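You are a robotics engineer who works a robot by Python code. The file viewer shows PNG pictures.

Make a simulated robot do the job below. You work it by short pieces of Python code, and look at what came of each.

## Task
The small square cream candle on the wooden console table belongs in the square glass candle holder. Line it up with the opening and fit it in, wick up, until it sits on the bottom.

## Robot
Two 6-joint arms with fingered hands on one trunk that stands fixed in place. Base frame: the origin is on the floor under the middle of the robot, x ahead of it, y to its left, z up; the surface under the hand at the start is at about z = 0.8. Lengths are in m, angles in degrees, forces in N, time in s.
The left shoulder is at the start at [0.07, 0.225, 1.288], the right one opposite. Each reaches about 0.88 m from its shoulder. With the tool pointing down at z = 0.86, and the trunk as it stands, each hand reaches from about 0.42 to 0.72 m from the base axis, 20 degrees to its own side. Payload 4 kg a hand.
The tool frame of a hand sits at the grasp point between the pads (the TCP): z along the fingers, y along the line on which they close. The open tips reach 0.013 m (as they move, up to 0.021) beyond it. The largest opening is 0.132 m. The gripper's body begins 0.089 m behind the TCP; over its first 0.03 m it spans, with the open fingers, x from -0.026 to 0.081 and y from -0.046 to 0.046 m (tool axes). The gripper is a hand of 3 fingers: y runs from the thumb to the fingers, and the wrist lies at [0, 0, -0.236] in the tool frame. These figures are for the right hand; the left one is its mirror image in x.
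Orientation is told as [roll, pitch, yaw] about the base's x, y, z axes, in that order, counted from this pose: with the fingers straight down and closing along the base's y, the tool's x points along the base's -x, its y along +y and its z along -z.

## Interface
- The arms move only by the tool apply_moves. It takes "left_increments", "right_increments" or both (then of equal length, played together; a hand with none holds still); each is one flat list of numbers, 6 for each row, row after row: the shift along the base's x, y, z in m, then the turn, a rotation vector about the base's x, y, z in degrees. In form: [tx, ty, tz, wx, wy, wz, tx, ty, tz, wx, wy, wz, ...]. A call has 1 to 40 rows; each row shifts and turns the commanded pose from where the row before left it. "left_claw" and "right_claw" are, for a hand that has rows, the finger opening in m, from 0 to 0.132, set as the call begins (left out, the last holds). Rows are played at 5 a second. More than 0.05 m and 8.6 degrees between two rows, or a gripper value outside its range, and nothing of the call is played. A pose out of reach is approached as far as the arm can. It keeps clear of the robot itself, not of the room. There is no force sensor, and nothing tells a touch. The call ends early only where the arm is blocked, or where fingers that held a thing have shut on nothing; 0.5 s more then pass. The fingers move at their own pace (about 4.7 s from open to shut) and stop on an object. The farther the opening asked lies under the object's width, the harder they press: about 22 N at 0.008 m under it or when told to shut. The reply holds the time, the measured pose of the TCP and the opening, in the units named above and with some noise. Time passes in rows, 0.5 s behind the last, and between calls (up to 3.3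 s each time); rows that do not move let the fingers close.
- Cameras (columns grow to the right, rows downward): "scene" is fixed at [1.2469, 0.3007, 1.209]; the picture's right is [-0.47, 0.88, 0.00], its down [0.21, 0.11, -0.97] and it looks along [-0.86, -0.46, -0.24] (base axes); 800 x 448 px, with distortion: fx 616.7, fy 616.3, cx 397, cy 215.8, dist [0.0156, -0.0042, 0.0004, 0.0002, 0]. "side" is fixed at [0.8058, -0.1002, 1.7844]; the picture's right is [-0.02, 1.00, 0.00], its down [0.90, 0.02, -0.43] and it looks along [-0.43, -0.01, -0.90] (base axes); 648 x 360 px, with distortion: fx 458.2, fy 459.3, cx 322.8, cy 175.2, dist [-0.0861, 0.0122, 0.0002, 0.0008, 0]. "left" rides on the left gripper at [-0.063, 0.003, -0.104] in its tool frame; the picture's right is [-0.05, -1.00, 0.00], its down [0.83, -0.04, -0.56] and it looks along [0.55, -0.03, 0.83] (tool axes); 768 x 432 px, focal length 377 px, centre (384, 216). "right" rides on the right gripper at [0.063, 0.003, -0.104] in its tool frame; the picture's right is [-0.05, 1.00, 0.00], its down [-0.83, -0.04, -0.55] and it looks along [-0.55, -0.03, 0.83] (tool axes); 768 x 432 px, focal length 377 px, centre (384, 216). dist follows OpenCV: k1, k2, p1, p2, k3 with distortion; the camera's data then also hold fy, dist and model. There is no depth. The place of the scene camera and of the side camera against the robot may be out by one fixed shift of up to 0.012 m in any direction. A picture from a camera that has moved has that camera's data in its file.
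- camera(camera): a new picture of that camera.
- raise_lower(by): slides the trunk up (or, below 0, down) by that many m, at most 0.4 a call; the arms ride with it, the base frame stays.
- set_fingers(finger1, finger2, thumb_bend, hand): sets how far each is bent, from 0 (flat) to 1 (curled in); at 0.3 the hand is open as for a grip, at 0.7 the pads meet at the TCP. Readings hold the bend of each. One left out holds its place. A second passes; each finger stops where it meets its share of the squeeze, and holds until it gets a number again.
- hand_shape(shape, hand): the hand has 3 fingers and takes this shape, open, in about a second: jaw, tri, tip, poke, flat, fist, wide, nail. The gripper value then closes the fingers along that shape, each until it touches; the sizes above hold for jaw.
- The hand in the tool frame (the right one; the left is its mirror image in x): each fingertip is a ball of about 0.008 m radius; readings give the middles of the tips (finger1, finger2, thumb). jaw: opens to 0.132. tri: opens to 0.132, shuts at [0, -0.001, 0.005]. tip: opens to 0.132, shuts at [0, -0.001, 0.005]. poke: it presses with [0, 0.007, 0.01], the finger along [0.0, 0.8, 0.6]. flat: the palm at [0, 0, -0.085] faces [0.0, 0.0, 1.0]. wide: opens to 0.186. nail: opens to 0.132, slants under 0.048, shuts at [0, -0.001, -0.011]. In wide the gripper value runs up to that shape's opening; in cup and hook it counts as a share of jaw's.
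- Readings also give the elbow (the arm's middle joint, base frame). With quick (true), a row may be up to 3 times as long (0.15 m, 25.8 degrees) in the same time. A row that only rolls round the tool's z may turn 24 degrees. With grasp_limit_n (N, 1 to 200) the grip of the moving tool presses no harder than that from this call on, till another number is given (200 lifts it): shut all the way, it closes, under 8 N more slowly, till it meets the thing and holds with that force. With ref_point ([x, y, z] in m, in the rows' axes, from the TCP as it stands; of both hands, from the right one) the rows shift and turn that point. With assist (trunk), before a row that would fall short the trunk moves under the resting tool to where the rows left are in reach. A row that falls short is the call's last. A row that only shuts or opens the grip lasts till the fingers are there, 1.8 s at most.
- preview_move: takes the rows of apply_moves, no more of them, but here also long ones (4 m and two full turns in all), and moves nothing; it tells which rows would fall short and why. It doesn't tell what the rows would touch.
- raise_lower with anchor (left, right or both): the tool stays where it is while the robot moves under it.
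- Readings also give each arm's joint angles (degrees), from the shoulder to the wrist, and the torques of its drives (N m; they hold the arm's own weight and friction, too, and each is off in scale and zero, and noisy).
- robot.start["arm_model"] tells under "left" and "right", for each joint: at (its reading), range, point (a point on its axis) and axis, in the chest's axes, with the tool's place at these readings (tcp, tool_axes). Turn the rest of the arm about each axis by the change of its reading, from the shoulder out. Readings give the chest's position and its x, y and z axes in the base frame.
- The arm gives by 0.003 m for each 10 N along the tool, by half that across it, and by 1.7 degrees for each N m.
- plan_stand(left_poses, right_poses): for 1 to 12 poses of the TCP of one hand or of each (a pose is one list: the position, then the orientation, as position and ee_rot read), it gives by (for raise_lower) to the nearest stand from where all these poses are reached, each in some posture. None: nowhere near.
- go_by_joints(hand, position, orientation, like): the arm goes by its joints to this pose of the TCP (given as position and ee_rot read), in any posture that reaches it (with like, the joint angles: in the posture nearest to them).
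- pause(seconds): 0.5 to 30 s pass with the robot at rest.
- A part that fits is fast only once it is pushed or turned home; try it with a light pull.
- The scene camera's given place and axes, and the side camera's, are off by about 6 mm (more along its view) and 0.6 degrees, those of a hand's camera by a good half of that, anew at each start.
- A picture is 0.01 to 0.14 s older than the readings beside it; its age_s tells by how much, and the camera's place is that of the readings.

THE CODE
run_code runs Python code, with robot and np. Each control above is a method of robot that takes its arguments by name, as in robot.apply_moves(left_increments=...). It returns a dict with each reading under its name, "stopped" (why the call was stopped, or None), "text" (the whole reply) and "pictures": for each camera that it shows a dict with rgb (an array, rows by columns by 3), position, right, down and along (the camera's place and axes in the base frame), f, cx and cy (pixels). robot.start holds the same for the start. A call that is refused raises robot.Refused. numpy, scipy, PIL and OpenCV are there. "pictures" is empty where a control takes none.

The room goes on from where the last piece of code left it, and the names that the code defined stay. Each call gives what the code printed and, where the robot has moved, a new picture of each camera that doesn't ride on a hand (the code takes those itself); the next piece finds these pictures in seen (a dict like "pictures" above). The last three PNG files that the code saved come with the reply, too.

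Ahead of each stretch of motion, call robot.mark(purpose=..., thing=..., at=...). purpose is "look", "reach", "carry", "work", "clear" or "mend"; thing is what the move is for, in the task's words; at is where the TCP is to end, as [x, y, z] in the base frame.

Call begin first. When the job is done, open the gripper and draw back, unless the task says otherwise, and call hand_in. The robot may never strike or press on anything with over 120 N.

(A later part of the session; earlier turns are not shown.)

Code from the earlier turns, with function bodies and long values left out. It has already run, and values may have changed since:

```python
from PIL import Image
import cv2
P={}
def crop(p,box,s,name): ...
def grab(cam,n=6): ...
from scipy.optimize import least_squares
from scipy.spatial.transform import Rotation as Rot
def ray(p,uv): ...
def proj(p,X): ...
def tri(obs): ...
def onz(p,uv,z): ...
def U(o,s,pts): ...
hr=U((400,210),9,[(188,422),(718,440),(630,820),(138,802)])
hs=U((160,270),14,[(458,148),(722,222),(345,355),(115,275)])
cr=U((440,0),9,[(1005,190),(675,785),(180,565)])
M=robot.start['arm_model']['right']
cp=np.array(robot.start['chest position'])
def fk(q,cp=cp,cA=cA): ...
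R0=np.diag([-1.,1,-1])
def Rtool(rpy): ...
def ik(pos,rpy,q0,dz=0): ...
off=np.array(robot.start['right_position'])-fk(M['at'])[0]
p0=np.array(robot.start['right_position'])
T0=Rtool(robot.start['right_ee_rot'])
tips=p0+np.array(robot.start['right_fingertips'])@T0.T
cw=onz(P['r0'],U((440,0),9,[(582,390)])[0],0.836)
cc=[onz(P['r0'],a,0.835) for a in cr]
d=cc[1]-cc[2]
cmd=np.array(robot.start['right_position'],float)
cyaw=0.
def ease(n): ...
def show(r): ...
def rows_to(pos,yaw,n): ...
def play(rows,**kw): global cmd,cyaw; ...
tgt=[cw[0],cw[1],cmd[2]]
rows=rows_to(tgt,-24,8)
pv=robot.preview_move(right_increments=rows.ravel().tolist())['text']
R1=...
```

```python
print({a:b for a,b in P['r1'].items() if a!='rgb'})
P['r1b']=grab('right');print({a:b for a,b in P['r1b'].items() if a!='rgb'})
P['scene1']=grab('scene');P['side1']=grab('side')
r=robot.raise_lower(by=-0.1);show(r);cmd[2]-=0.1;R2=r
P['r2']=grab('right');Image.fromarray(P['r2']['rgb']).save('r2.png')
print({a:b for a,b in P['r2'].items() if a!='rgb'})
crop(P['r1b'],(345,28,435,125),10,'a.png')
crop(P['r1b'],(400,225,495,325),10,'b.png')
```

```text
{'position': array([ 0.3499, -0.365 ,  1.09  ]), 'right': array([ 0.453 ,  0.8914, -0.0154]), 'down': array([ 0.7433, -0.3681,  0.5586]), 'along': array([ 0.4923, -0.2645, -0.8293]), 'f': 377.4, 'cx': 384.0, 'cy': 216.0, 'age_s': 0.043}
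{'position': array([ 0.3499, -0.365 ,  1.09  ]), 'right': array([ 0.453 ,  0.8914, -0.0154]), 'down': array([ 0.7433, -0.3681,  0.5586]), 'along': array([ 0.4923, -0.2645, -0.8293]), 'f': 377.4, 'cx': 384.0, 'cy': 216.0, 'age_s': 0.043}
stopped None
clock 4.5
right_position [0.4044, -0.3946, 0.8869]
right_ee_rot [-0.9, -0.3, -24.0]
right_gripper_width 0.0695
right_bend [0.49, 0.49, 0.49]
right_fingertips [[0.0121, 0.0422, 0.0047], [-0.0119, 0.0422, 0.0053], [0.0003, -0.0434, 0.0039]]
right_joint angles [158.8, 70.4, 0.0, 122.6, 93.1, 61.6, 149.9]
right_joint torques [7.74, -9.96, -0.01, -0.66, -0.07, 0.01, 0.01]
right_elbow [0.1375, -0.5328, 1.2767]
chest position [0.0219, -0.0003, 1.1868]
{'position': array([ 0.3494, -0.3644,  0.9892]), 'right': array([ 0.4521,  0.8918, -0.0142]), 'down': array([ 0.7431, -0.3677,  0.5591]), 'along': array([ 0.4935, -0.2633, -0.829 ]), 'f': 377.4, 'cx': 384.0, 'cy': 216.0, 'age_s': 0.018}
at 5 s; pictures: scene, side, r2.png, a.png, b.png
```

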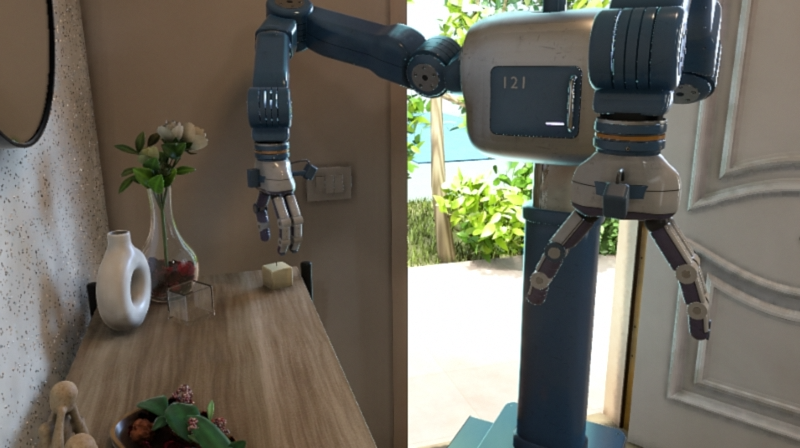

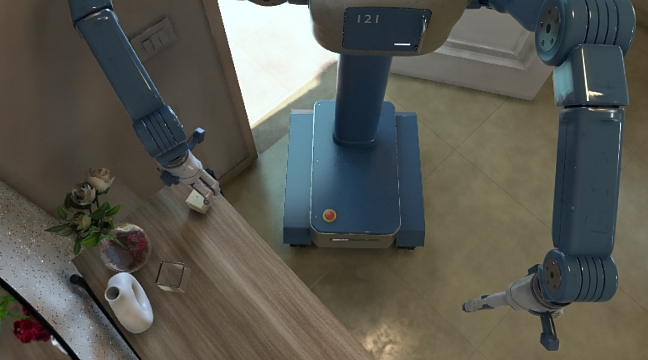

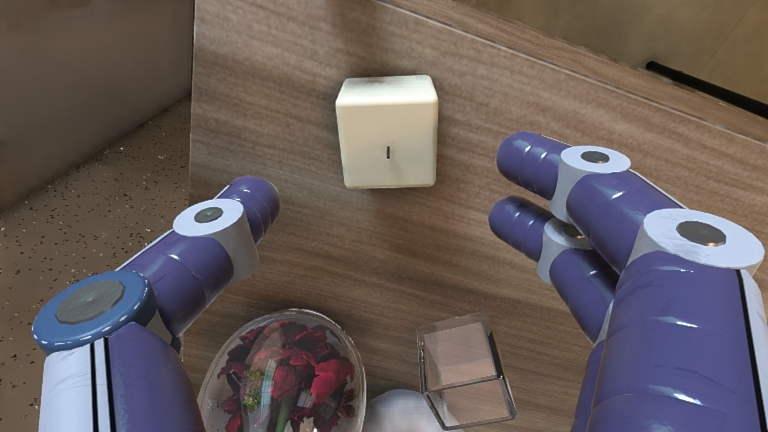

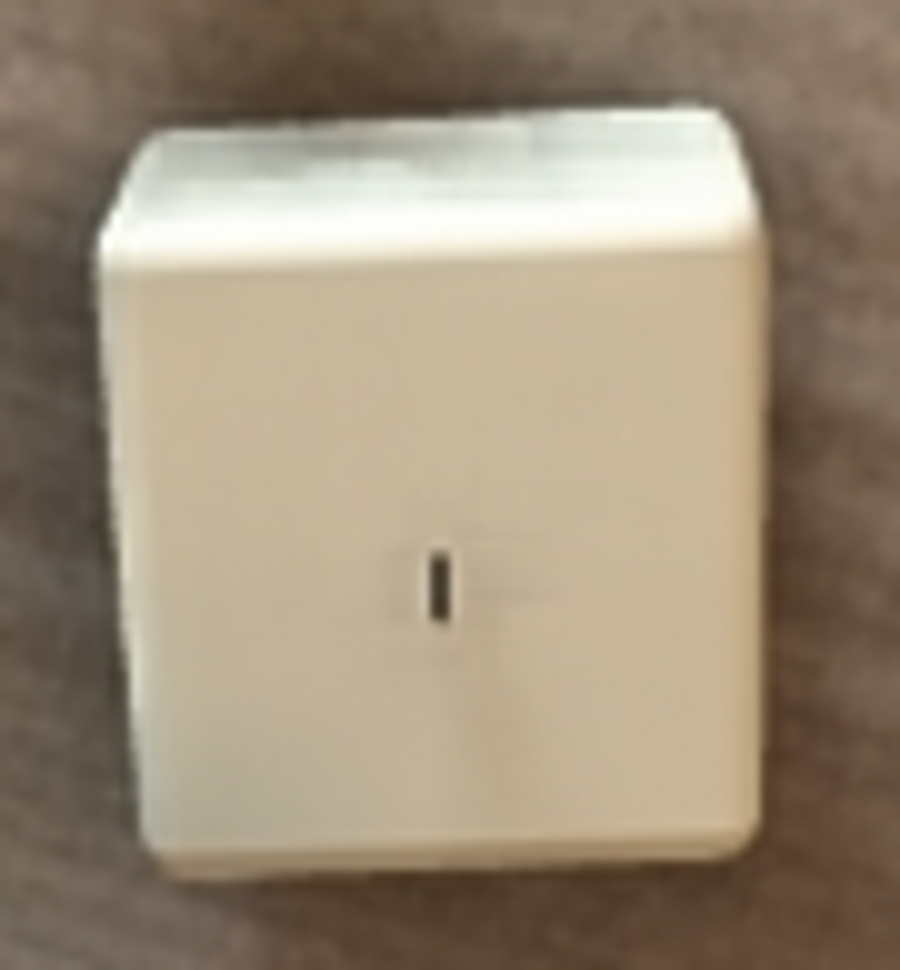

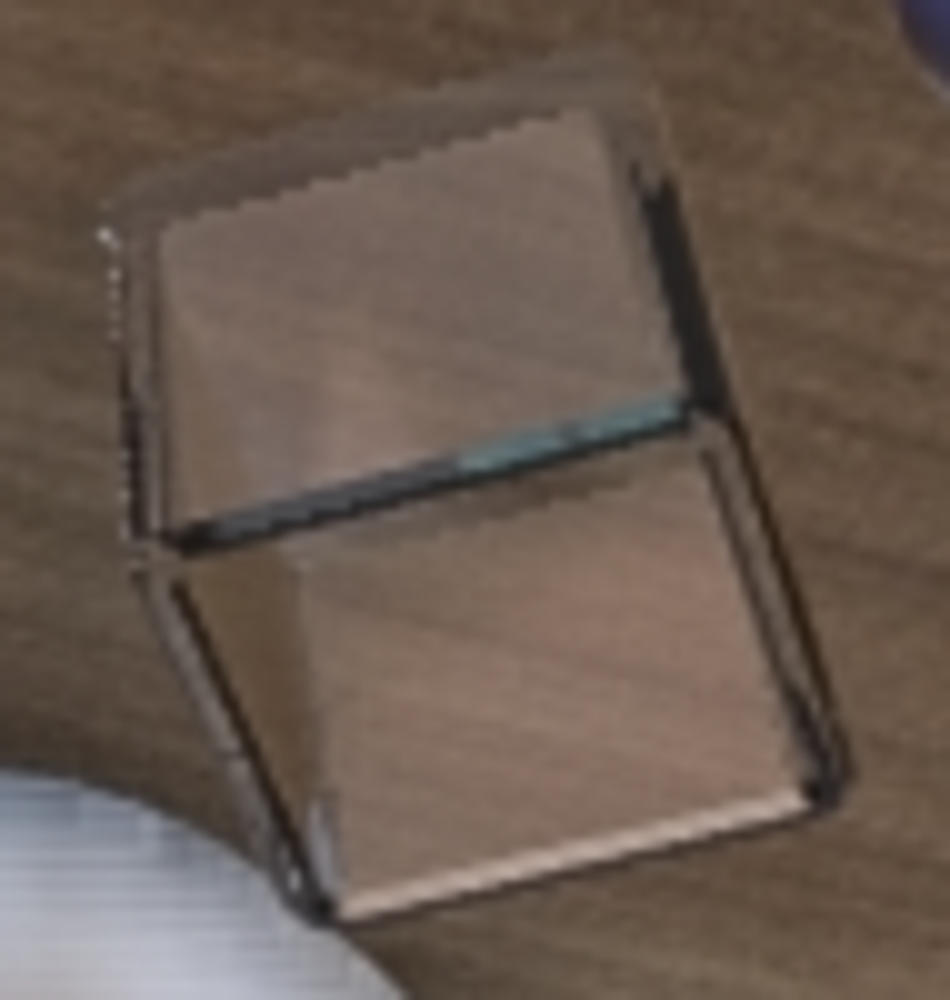

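```python
def camR(p):
    A=np.stack([p['right'],p['down'],p['along']],1);u,_,v=np.linalg.svd(A);return u@v
Rc0=T0.T@camR(P['r0']);tc0=T0.T@(P['r0']['position']-p0);print(Rc0,tc0)
for rr,k in [(R1,'r1'),(R2,'r2')]:
    T=Rtool(rr['right_ee_rot']);print(T.T@camR(P[k]),T.T@(P[k]['position']-rr['right_position']))
def toolpose(p):
    T=camR(p)@Rc0.T;return p['position']-T@tc0,T
for k in ['r0','r1','r2']:
    a,T=toolpose(P[k]);print(k,a,Rot.from_matrix(T@R0).as_euler('xyz',degrees=True))
crop(P['r2'],(325,65,450,195),8,'a.png')
crop(P['r2'],(405,305,530,432),8,'b.png')
crop(P['r2'],(200,110,580,270),3,'c.png')
```

```text
[[-0.0523 -0.8305 -0.5545]
 [ 0.9986 -0.0444 -0.0277]
 [-0.0016 -0.5552  0.8317]] [ 0.0633  0.0024 -0.1043]
[[-0.0547 -0.8306 -0.5542]
 [ 0.9985 -0.0446 -0.0317]
 [ 0.0016 -0.5551  0.8318]] [ 0.0615  0.0042 -0.1055]
[[-0.0502 -0.8313 -0.5535]
 [ 0.9987 -0.0424 -0.0268]
 [-0.0012 -0.5542  0.8324]] [ 0.062   0.0036 -0.1027]
r0 [ 0.4271 -0.4676  0.9825] [-0.1  0.2 -0. ]
r1 [ 0.4063 -0.3947  0.986 ] [ -0.9867  -0.187  -23.9395]
r2 [ 0.406  -0.3939  0.8852] [ -0.9202  -0.225  -23.8791]
at 5 s; pictures: a.png, b.png, c.png
```

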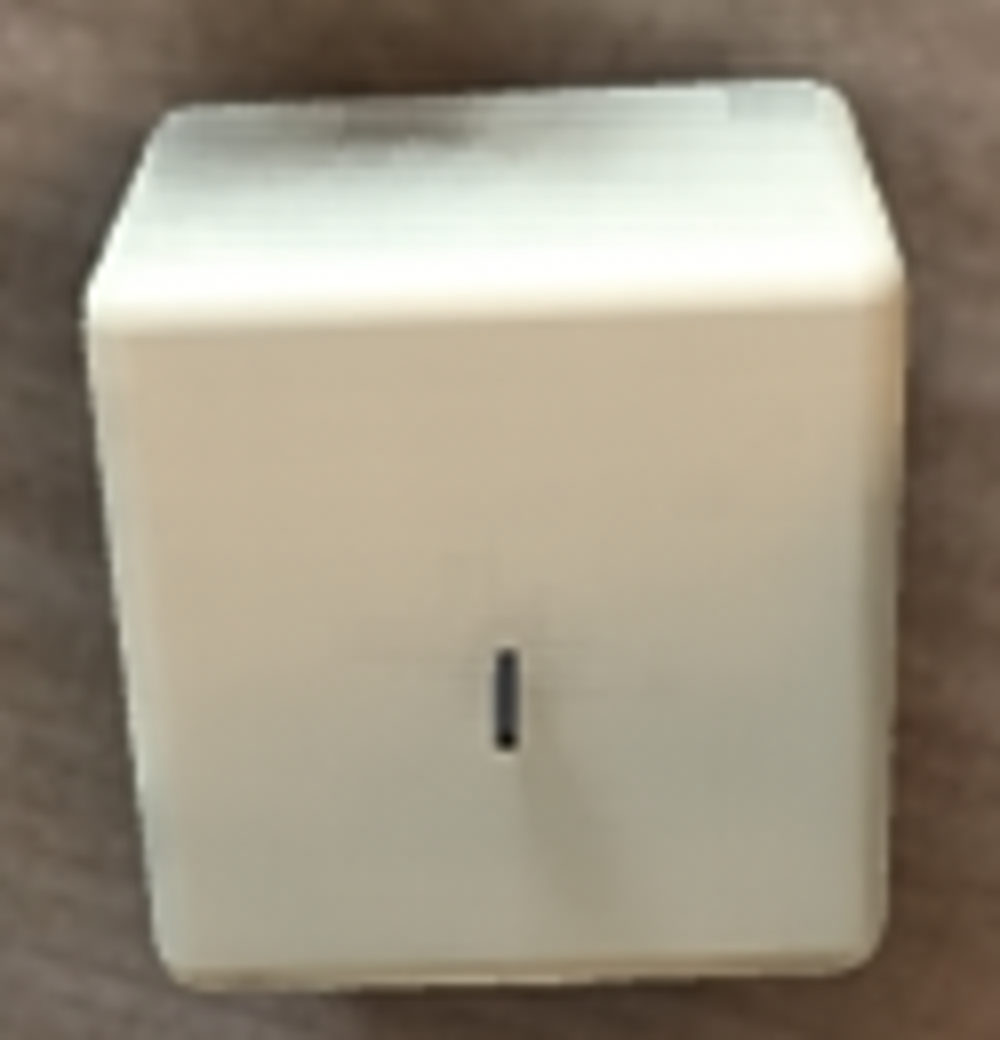

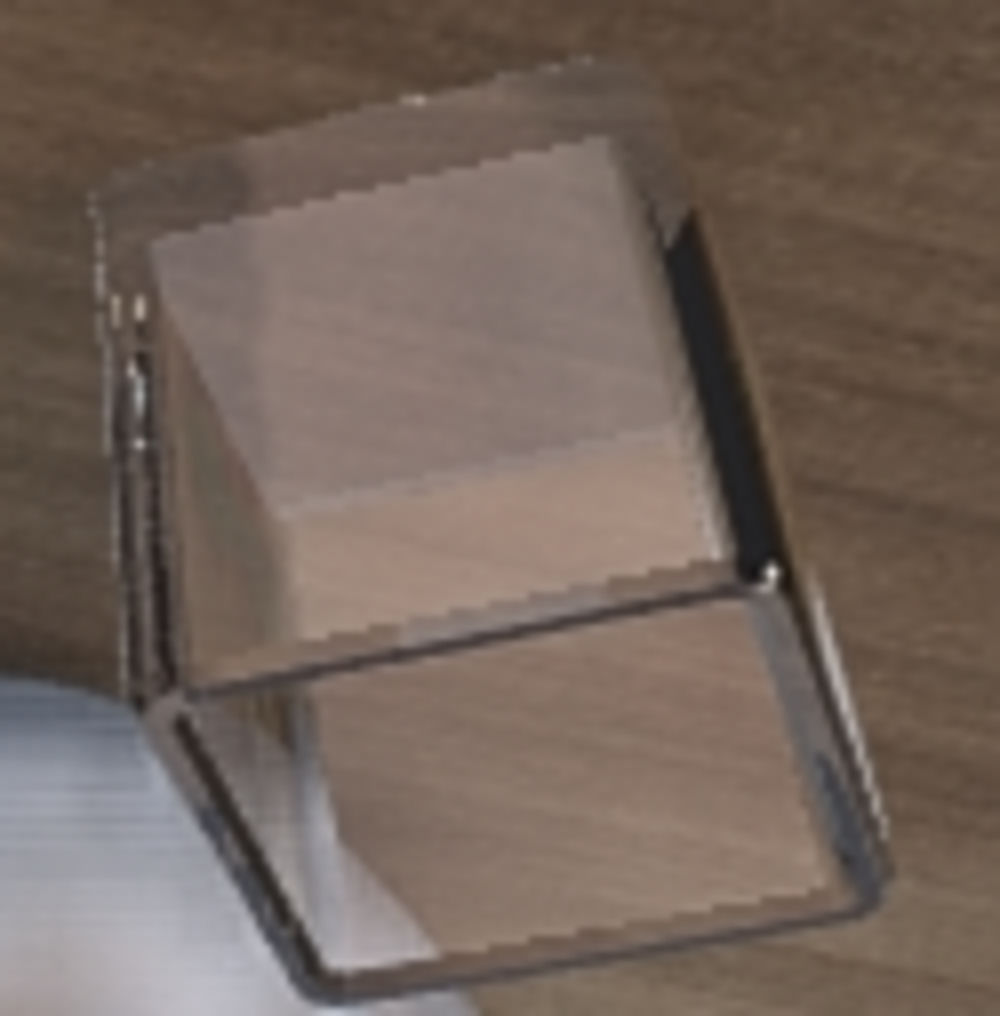

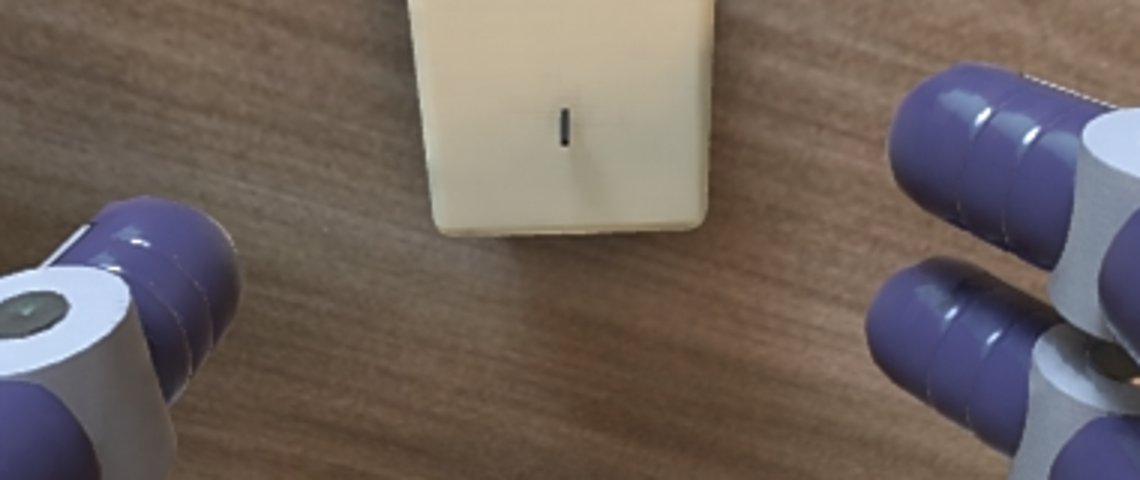

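```python
from scipy.ndimage import map_coordinates,gaussian_filter
def contour(p,seed,thr=150,step=6):
    g=p['rgb'][:,:,1].astype(float)
    m=(g>thr).astype(np.uint8);m=cv2.morphologyEx(m,cv2.MORPH_OPEN,np.ones((3,3),np.uint8))
    n,l=cv2.connectedComponents(m);m=(l==l[seed[1],seed[0]]).astype(np.uint8)
    c=max(cv2.findContours(m,cv2.RETR_EXTERNAL,cv2.CHAIN_APPROX_NONE)[0],key=len)
    h=cv2.convexHull(c);m=np.zeros_like(m);cv2.fillConvexPoly(m,h,1)
    c=cv2.findContours(m,cv2.RETR_EXTERNAL,cv2.CHAIN_APPROX_NONE)[0][0][:,0].astype(float)
    out=[];cen=c.mean(0)
    for i in range(0,len(c),step):
        t=c[(i+3)%len(c)]-c[i-3];nrm=np.array([t[1],-t[0]]);nrm/=np.linalg.norm(nrm)
        if nrm@(c[i]-cen)<0:nrm=-nrm
        if c[i][1]<4: continue
        s=np.linspace(-3,3,61);v=map_coordinates(g,[c[i][1]+s*nrm[1],c[i][0]+s*nrm[0]],order=3)
        j=np.argmin(np.gradient(v));out.append(c[i]+s[j]*nrm+0.5)
    return np.array(out)
CS={'r0':contour(P['r0'],(500,30),135),'r1':contour(P['r1'],(380,70)),'r2':contour(P['r2'],(370,130),140)}
ims=[]
for k,box in [('r0',(440,0,570,130)),('r1',(325,10,455,140)),('r2',(322,65,452,195))]:
    im=cv2.resize(P[k]['rgb'][box[1]:box[3],box[0]:box[2]],None,fx=4,fy=4,interpolation=cv2.INTER_CUBIC)
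    for q in CS[k]: cv2.circle(im,tuple(((q-box[:2])*4).astype(int).tolist()),2,(255,0,0),-1)
    ims.append(im)
Image.fromarray(np.hstack(ims)).save('a.png')
HR={'r0':hr,'r1':U((400,225),10,[(155,555),(712,410),(838,792),(318,918)]),'r2':U((405,305),8,[(155,692),(778,572),(878,895),(318,992)]),'scene':hs,
    'side':U((148,252),18,[(248,170),(648,215),(555,640),(140,572)])}
WK={'r0':U((440,0),9,[(582,390)])[0],'r1':U((345,28),10,[(440,560)])[0],'r2':U((325,65),8,[(506,660)])[0],'scene':U((250,250),16,[(425,257)])[0],'side':U((175,178),18,[(410,355)])[0]}
CT={'scene':U((250,250),16,[(515,178),(685,275),(362,345),(192,250)]),'side':U((175,178),18,[(368,152),(630,290),(470,555),(192,415)])}
CB={'scene':{1:U((250,250),16,[(692,562)])[0],2:U((250,250),16,[(375,640)])[0]},'side':{1:U((175,178),18,[(700,385)])[0],2:U((175,178),18,[(530,652)])[0]}}
TIPS=[(np.array(R2['right_fingertips']),np.array([(525,158.3),(513.3,220),(251.7,203.3)]))]
FT=[('scene',tips[1],(90+513/3,20+520/3)),('side',tips[1],(30+597/4,80+418/4)),('scene',tips[0],(90+542/3,20+515/3)),('side',tips[0],(30+604/4,80+375/4))]
def mk(p,pos,Rm):
    q={k:v for k,v in p.items()};q['position']=pos;q['right'],q['down'],q['along']=Rm.T;return q
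def rv(v): return Rot.from_rotvec(np.radians(v)).as_matrix()
SQ=np.array([[-1,-1],[-1,1],[1,1],[1,-1]])*.5
def sq(x,y,yaw,w,z):
    c,s=np.cos(np.radians(yaw)),np.sin(np.radians(yaw))
    return np.c_[SQ*w@np.array([[c,s],[-s,c]])+[x,y],np.full(4,z)]
def sil_res(p,pts,corners,r):
    # distance (px) of points from outline of rounded box with the given inner corners
    o=p['position'];Rm=np.stack([p['right'],p['down'],p['along']],1)
    C=(corners-o)@Rm;uv=C[:,:2]/C[:,2:]
    h=cv2.convexHull(uv.astype(np.float32),returnPoints=False)[:,0]
    V=np.c_[(pts-[p['cx'],p['cy']])/p['f'],np.ones(len(pts))];V/=np.linalg.norm(V,axis=1)[:,None]
    D=[];S=[]
    for a,b in zip(h,np.roll(h,-1)):
        A=C[a]-(V@C[a])[:,None]*V;B=C[b]-(V@C[b])[:,None]*V;E=B-A
        t=np.clip(-(A*E).sum(1)/(E*E).sum(1),0,1);D.append(np.linalg.norm(A+t[:,None]*E,axis=1))
        n=np.cross(C[a],C[b]);S.append((V@n)*np.sign(C.mean(0)@n))
    d=np.min(D,0)*np.where(np.min(S,0)>0,-1,1)
    return (d-r)*p['f']/np.linalg.norm(C.mean(0))
HK=['r0','r1','r2']
def cams(x):
    out={}
    he=x[12:18]
    for i,k in enumerate(['scene','side']):
        e=x[18+6*i:24+6*i];out[k]=mk(P[k],P[k]['position']+e[:3]/1000,rv(e[3:])@camR(P[k]))
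    for i,k in enumerate(HK):
        e=x[30+6*i:36+6*i];a,T=toolpose(P[k]);a=a+e[:3]/1000;T=rv(e[3:])@T
        out[k]=mk(P[k],a+T@(tc0+he[:3]/1000),T@rv(he[3:])@Rc0);out[k]['tcp']=a;out[k]['T']=T
    out['tool']=mk(P['r0'],tc0+he[:3]/1000,rv(he[3:])@Rc0)
    return out
def resid(x,verbose=False):
    cx,cy,cyw,w,h,rr,zt,hx,hy,hyw,hw,hz=x[:12]
    cx,cy,w,h,rr,zt,hx,hy,hw,hz=np.array([cx,cy,w,h,rr,zt,hx,hy,hw,hz])/1000
    C=cams(x);res={}
    cor=np.r_[sq(cx,cy,cyw,w-2*rr,zt+rr),sq(cx,cy,cyw,w-2*rr,zt+h-rr)]
    for k in CS: res['sil'+k]=sil_res(C[k],CS[k],cor,rr)/0.8
    for k in HR: res['rim'+k]=(proj(C[k],sq(hx,hy,hyw,hw,hz))-HR[k]).ravel()/0.6
    for k in WK: res['wick'+k]=(proj(C[k],np.array([cx,cy,zt+h]))[0]-WK[k])/0.6
    for k in CT: res['ct'+k]=(proj(C[k],sq(cx,cy,cyw,w-.001,zt+h-.0005))-CT[k]).ravel()/0.7
    for k in CB:
        for j in CB[k]: res['cb'+k+str(j)]=(proj(C[k],sq(cx,cy,cyw,w-.001,zt+.0005))[j]-CB[k][j])/0.7
    for i,(t,uv) in enumerate(TIPS): res['tips%d'%i]=(proj(C['tool'],t)-uv).ravel()/2.
    for i,(k,X,uv) in enumerate(FT): res['ft%d'%i]=(proj(C[k],X)[0]-uv)/1.5
    res['prior']=x[12:]/np.r_[[2.5]*3,[.3]*3,([9]*3+[.5]*3)*2,([.6]*3+[.1]*3)*len(HK)]
    if verbose:
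        for k in res: print(k,np.sqrt(np.nanmean(res[k]**2)).round(2),end='; ')
    return np.nan_to_num(np.concatenate(list(res.values())))
x0=np.r_[407.5,-393.4,-24,41,33,2.5,803,588,-422,-5.4,48,850,np.zeros(18+6*len(HK))]
def solve(x0):
    s=least_squares(resid,x0,loss='soft_l1');resid(s.x,True)
    sd=np.sqrt(np.diag(np.linalg.inv(s.jac.T@s.jac)));print()
    for n,a,b in zip('cx cy cyaw w h r zt hx hy hyaw hw hz ex ey ez rx ry rz'.split(),s.x,sd): print(n,round(a,2),'+-',round(b,2))
    print(s.x[18:].reshape(-1,6).round(2));return s.x
X=solve(x0)
```

```text
silr0 1.3; silr1 0.6; silr2 0.4; rimr0 0.64; rimr1 0.13; rimr2 0.97; rimscene 1.37; rimside 0.65; wickr0 0.21; wickr1 0.06; wickr2 0.1; wickscene 0.73; wickside 0.36; ctscene 0.39; ctside 0.38; cbscene1 0.11; cbscene2 0.44; cbside1 0.45; cbside2 0.25; tips0 0.72; ft0 0.6; ft1 0.36; ft2 0.15; ft3 0.37; prior 0.49; 
cx 407.51 +- 0.89
cy -395.14 +- 0.71
cyaw -24.49 +- 0.36
w 41.77 +- 0.31
h 36.16 +- 0.64
r 3.08 +- 0.4
zt 800.61 +- 1.55
hx 586.69 +- 1.27
hy -425.37 +- 1.03
hyaw -6.33 +- 0.41
hw 48.1 +- 0.35
hz 849.9 +- 1.4
ex -0.3 +- 0.87
ey -0.09 +- 0.78
ez 3.67 +- 1.22
rx 0.05 +- 0.19
ry 0.02 +- 0.2
rz 0.19 +- 0.27
[[-1.61  3.18 -7.26 -0.02 -0.32  0.12]
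 [-2.89 -2.73 -0.85  0.    0.08  0.42]
 [ 0.2  -0.1   0.39 -0.01 -0.07  0.  ]
 [-0.21  0.55 -0.52  0.03  0.02  0.02]
 [-0.08 -0.38  0.13  0.    0.04 -0.06]]
at 5 s; pictures: a.png
```

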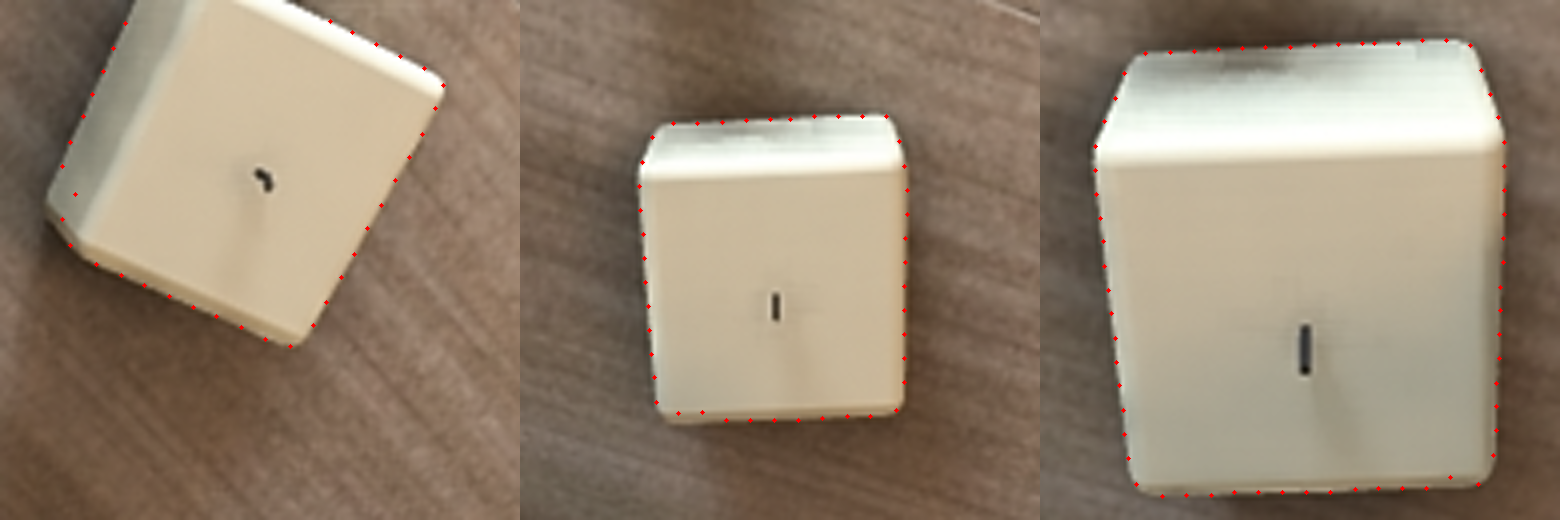

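```python
C=cams(X)
for nm,a,b,c in [('nl',(182,145),(162,232),(152,243)),('nr',None,(590,108),(605,135)),('fl',(215,495),(300,570),(283,520))]:
    ob=[(C['r1'],U((400,225),10,[b])[0]),(C['r2'],U((405,305),8,[c])[0])]
    if a: ob.append((C['r0'],U((400,210),9,[a])[0]))
    print(nm,tri(ob))
d=np.array([0.4077,-0.3946,0.8348])-C['r2']['tcp'];print(d)
rows=np.outer(np.diff(ease(7)),np.r_[d,0.8,-0.15,-0.6])
robot.mark(purpose='reach',thing='small square cream candle',at=[0.4077,-0.3946,0.8348])
R3=play(rows,right_claw=0.058)
P['r3']=grab('right');Image.fromarray(P['r3']['rgb']).save('r3.png')
a,T=toolpose(P['r3']);print(a,Rot.from_matrix(T@R0).as_euler('xyz',degrees=True))
crop(P['r3'],(230,90,550,290),4,'a.png')
```

```text
nl (array([ 0.5608, -0.4438,  0.8071]), [array([-0.2, -0. ]), array([-0.1, -0.2]), array([0.1, 0.2])])
nr (array([ 0.565 , -0.4025,  0.8071]), [array([-0.,  0.]), array([ 0., -0.])])
fl (array([ 0.5944, -0.444 ,  0.8182]), [array([ 0.9, -2. ]), array([2.6, 4.2]), array([-2.7, -1.8])])
[ 0.0018 -0.0003 -0.0505]
stopped None
clock 6.5
right_position [0.4065, -0.3957, 0.8356]
right_ee_rot [0.5, -0.2, -24.4]
right_gripper_width 0.0583
right_bend [0.52, 0.52, 0.52]
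right_fingertips [[0.0113, 0.0372, 0.0054], [-0.0125, 0.0372, 0.0047], [-0.0005, -0.0394, 0.0038]]
right_joint angles [146.3, 63.7, 0.0, 119.8, 92.5, 47.1, 151.5]
right_joint torques [9.42, -8.35, 0.16, 0.13, -0.08, 0.09, -0.05]
right_elbow [0.1744, -0.5137, 1.2905]
chest position [0.0224, -0.0004, 1.1868]
cmd [ 0.4093 -0.3937  0.832 ] -24.6
[ 0.4079 -0.394   0.8353] [  0.361   -0.1352 -24.3357]
at 6 s; pictures: scene, side, r3.png, a.png
```

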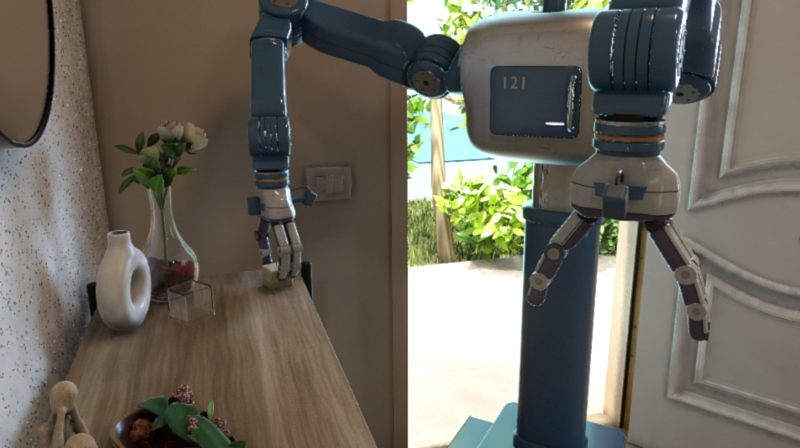

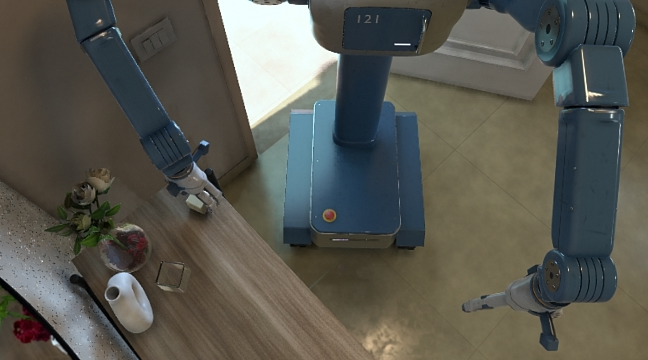

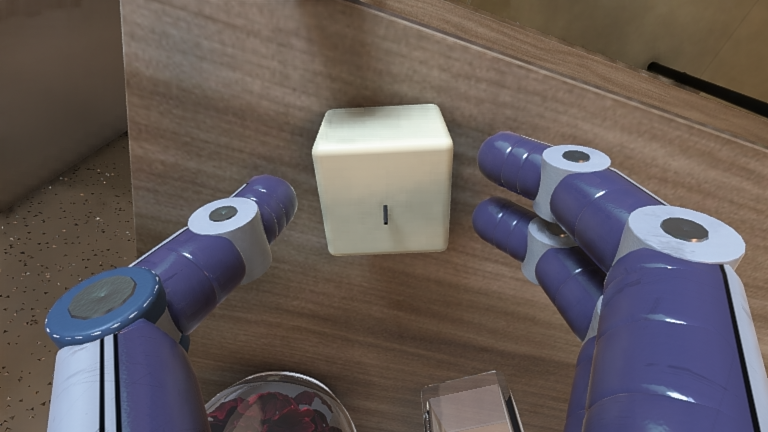

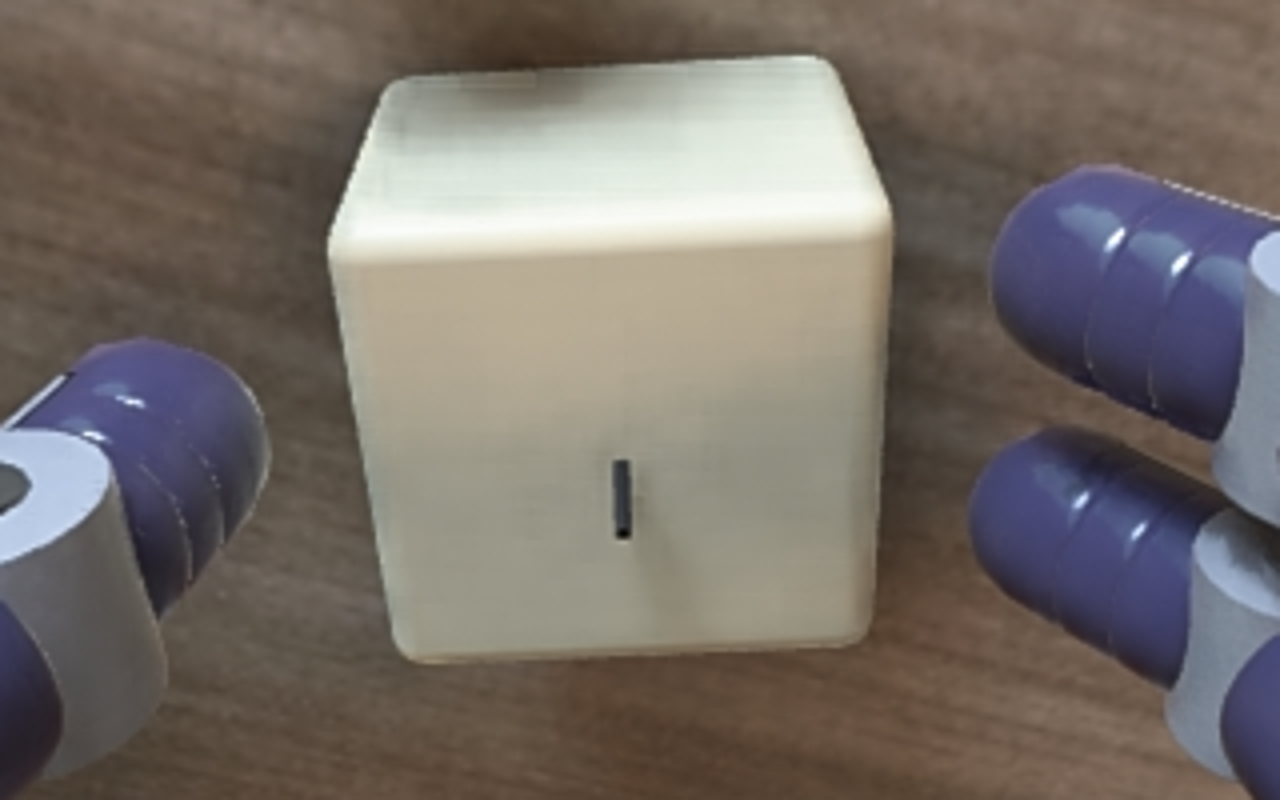

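```python
CS['r3']=contour(P['r3'],(370,170),135)
WK['r3']=U((230,90),4,[(622,466)])[0]
HK.append('r3')
TIPS.append((np.array(R3['right_fingertips']),np.array(U((230,90),4,[(1103,277),(1068,526),(158,452)]))))
X=solve(np.r_[X,np.zeros(6)]);C=cams(X)
print(C['r3']['tcp'],C['r3']['tcp']+np.array(R3['right_fingertips'])@C['r3']['T'].T,'top',X[6]+X[4])
P['scene3']=grab('scene');crop(P['scene3'],(240,215,320,300),11,'a.png')
```

```text
silr0 1.33; silr1 0.58; silr2 0.42; silr3 1.3; rimr0 0.68; rimr1 0.14; rimr2 0.97; rimscene 1.39; rimside 0.61; wickr0 0.19; wickr1 0.11; wickr2 0.11; wickscene 0.75; wickside 0.41; wickr3 0.51; ctscene 0.4; ctside 0.38; cbscene1 0.22; cbscene2 0.48; cbside1 0.46; cbside2 0.29; tips0 1.14; tips1 0.54; ft0 0.6; ft1 0.35; ft2 0.12; ft3 0.36; prior 0.51; 
cx 407.5 +- 0.68
cy -395.21 +- 0.52
cyaw -24.67 +- 0.3
w 41.94 +- 0.27
h 36.6 +- 0.43
r 2.98 +- 0.3
zt 800.01 +- 1.34
hx 587.43 +- 1.18
hy -425.39 +- 0.89
hyaw -6.28 +- 0.39
hw 48.34 +- 0.33
hz 850.29 +- 1.22
ex 0.36 +- 0.64
ey -0.3 +- 0.59
ez 2.45 +- 0.88
rx 0.1 +- 0.17
ry -0.06 +- 0.18
rz 0.13 +- 0.24
[[ 0.23  4.25 -5.41 -0.06 -0.43  0.07]
 [-1.62 -1.92  1.48 -0.01  0.08  0.4 ]
 [ 0.32 -0.14  0.32 -0.01 -0.08  0.  ]
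 [-0.17  0.83 -0.55  0.04  0.02 -0.  ]
 [-0.   -0.18 -0.32  0.02  0.04 -0.09]
 [-0.24 -0.22  0.63 -0.03 -0.01  0.05]]
[ 0.4077 -0.3942  0.8359] [[ 0.4127 -0.3556  0.8307]
 [ 0.4344 -0.3654  0.8314]
 [ 0.392  -0.4303  0.8319]] top 836.6091591126997
at 6 s; pictures: a.png
```

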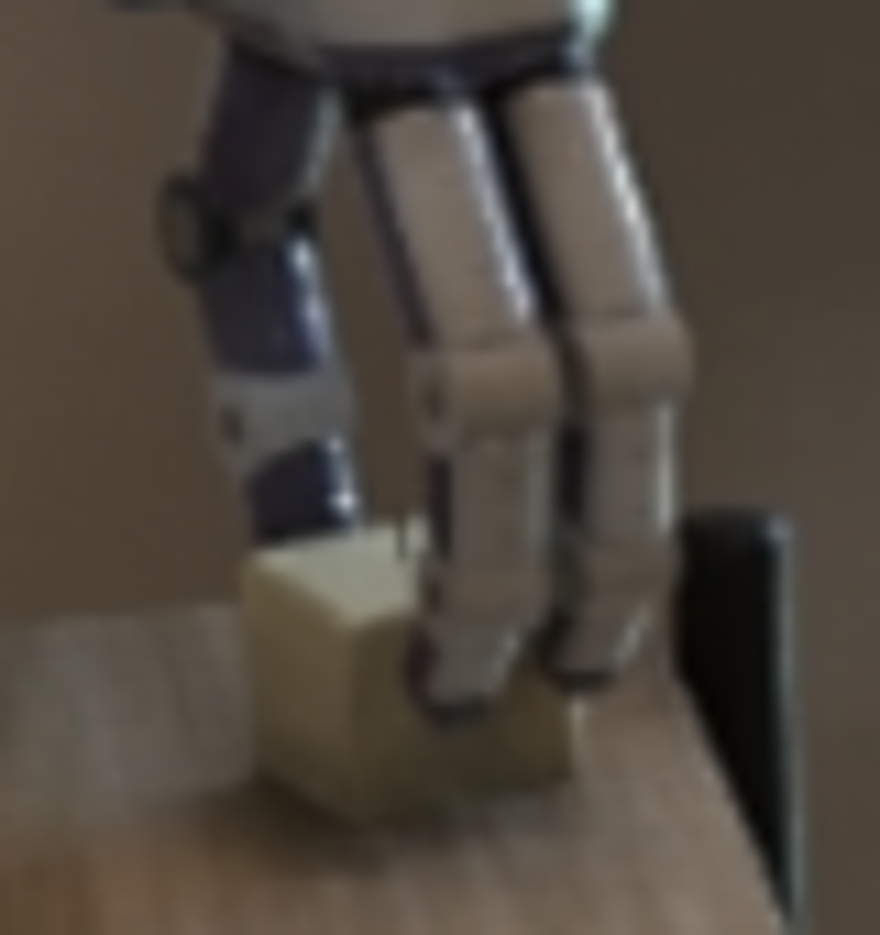

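```python
robot.mark(purpose='reach',thing='small square cream candle',at=[0.4077,-0.3943,0.834])
R4=play([[0,0,-0.0017,0,0,0]]+[[0]*6]*5,right_claw=0.0,grasp_limit_n=8)
P['r4']=grab('right');Image.fromarray(P['r4']['rgb']).save('r4.png')
a,T=toolpose(P['r4']);print(a,Rot.from_matrix(T@R0).as_euler('xyz',degrees=True))
crop(P['r4'],(230,90,550,290),4,'a.png')
```

```text
stopped None
clock 8.6
right_position [0.4046, -0.3951, 0.8331]
right_ee_rot [0.5, -0.2, -24.4]
right_gripper_width 0.0384
right_bend [0.59, 0.59, 0.59]
right_fingertips [[0.0118, 0.0267, 0.0051], [-0.0116, 0.0272, 0.0046], [0.0003, -0.0279, 0.0036]]
right_joint angles [145.5, 62.9, 0.0, 119.6, 92.7, 46.0, 151.7]
right_joint torques [9.15, -9.46, 0.17, -0.45, 0.06, -0.13, 0.0]
right_elbow [0.1795, -0.5126, 1.2896]
chest position [0.0224, -0.0006, 1.1868]
cmd [ 0.4093 -0.3937  0.8303] -24.6
[ 0.4071 -0.3956  0.8329] [  0.339   -0.0405 -24.3831]
at 9 s; pictures: scene, side, r4.png, a.png
```

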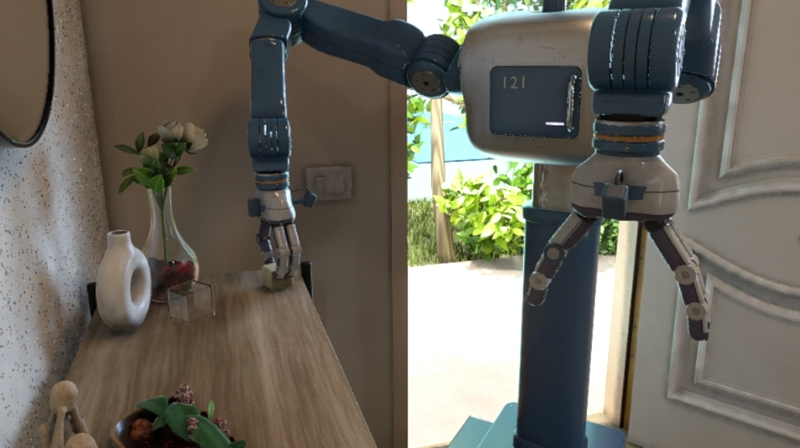

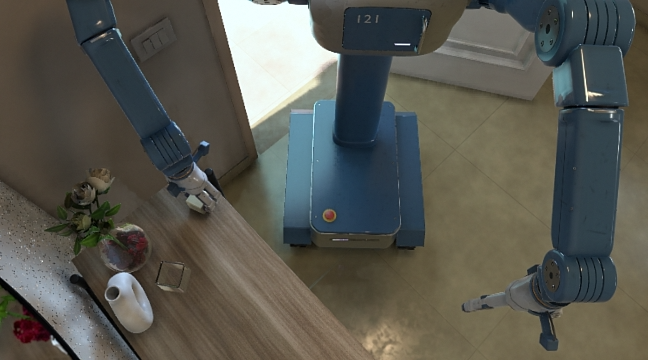

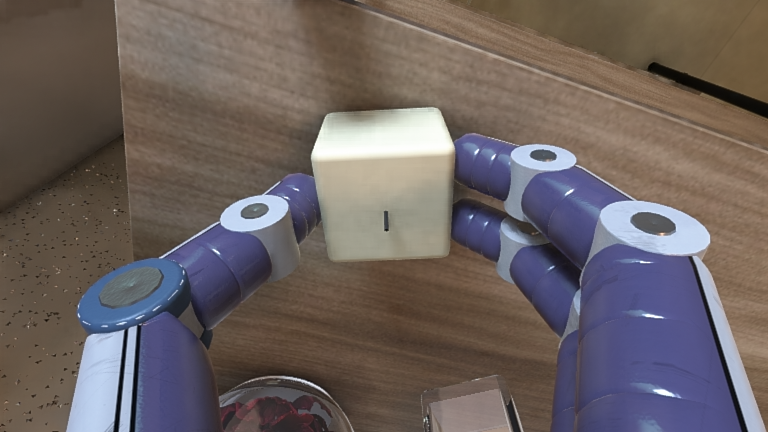

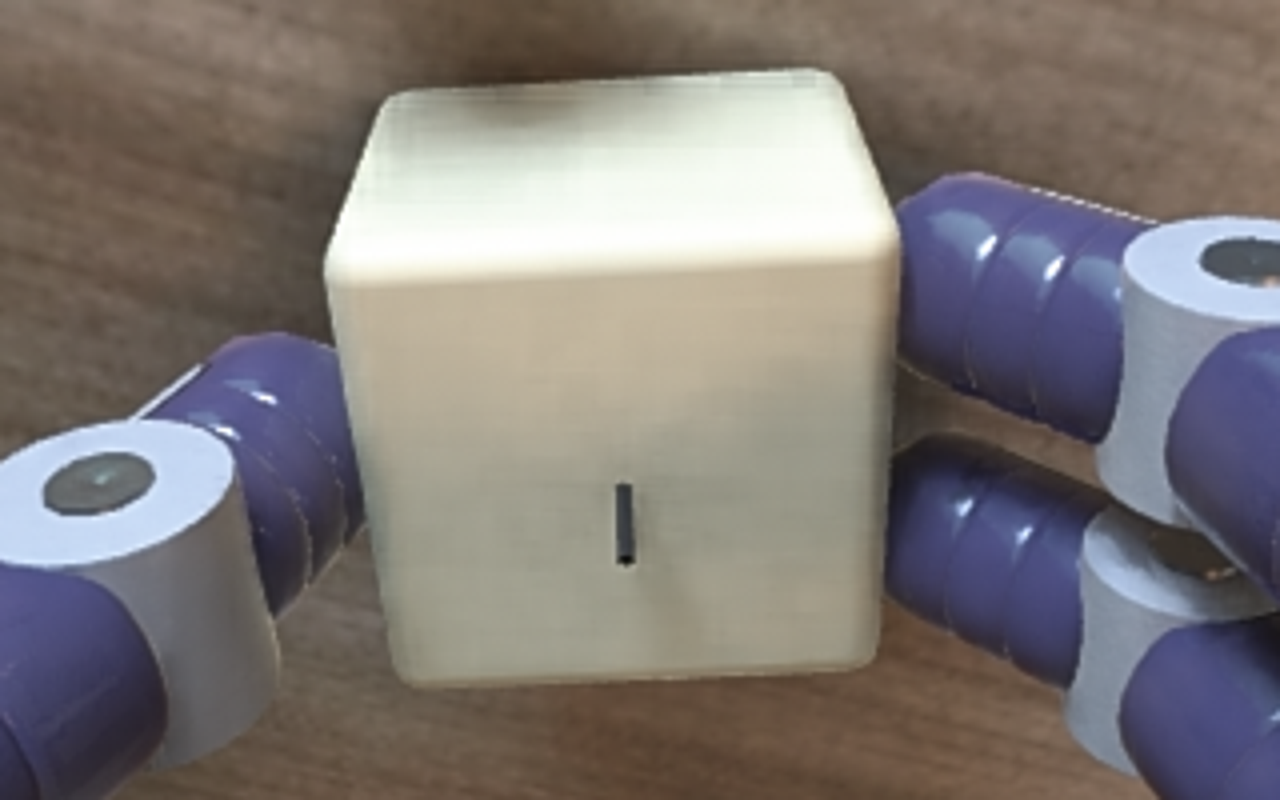

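```python
print('leaves',tri([(C['scene'],(90+205/3,20+515/3)),(C['side'],(30+335/4,80+635/4))]),tri([(C['scene'],(90+132/3,20+447/3)),(C['side'],(30+203/4,80+655/4))]),tri([(C['scene'],(90+315/3,20+450/3)),(C['side'],(30+363/4,80+497/4))]))
a0=toolpose(P['r4'])[0]
B=np.array([a0,a0+[0,0.002,0.095],[0.55,-0.372,0.92],[0.5868,-0.4250,0.908]])
t=ease(18)[:,None]
path=(1-t)**3*B[0]+3*(1-t)**2*t*B[1]+3*(1-t)*t**2*B[2]+t**3*B[3]
yw=18.3*np.clip((t[:,0]-.1)/.9,0,1)
rows=np.c_[np.diff(path,axis=0),np.zeros((18,2)),np.diff(yw)]
print(np.linalg.norm(rows[:,:3],axis=1).max())
pv=robot.preview_move(right_increments=rows.ravel().tolist()+[0,0,-0.045,0,0,0])['text'];print(pv)
if 'fall short' not in pv:
    robot.mark(purpose='carry',thing='small square cream candle',at=[0.587,-0.425,0.865])
    R5=play(np.r_[rows,np.zeros((1,6))])
    P['r5']=grab('right');Image.fromarray(P['r5']['rgb']).save('r5.png')
    a,T=toolpose(P['r5']);print(a,Rot.from_matrix(T@R0).as_euler('xyz',degrees=True))
    crop(P['r5'],(280,30,490,280),4,'a.png')
    P['scene5']=grab('scene');P['side5']=grab('side');crop(P['scene5'],(140,215,240,330),9,'b.png')
```

```text
leaves (array([ 0.5637, -0.4949,  0.9956]), [array([3.3, 0. ]), array([-2.2,  1.8])]) (array([ 0.5829, -0.5308,  1.033 ]), [array([-0.1, -0. ]), array([ 0.1, -0. ])]) (array([ 0.5032, -0.4795,  1.0229]), [array([0.3, 0. ]), array([-0.2,  0.2])])
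0.021530680468261943
every row is in reach
right fingertips at the last pose, as now bent (base frame): [[0.577, -0.396, 0.858], [0.601, -0.399, 0.858], [0.583, -0.452, 0.858]]
stopped None
clock 12.7
right_position [0.5845, -0.4252, 0.908]
right_ee_rot [0.9, -0.4, -6.2]
right_gripper_width 0.0384
right_bend [0.59, 0.59, 0.59]
right_fingertips [[0.0118, 0.0267, 0.0051], [-0.0116, 0.0272, 0.0046], [0.0003, -0.0279, 0.0036]]
right_joint angles [129.4, 29.5, 0.0, 79.0, 157.1, 47.7, 88.1]
right_joint torques [15.6, -5.82, 0.14, -4.62, 0.06, -0.04, 0.0]
right_elbow [0.3059, -0.3851, 1.3442]
chest position [0.023, -0.0005, 1.1874]
cmd [ 0.589  -0.4231  0.9053] -6.300000000000001
[ 0.587  -0.4232  0.9078] [ 0.843  -0.4274 -6.2197]
at 13 s; pictures: scene, side, r5.png, a.png, b.png
```

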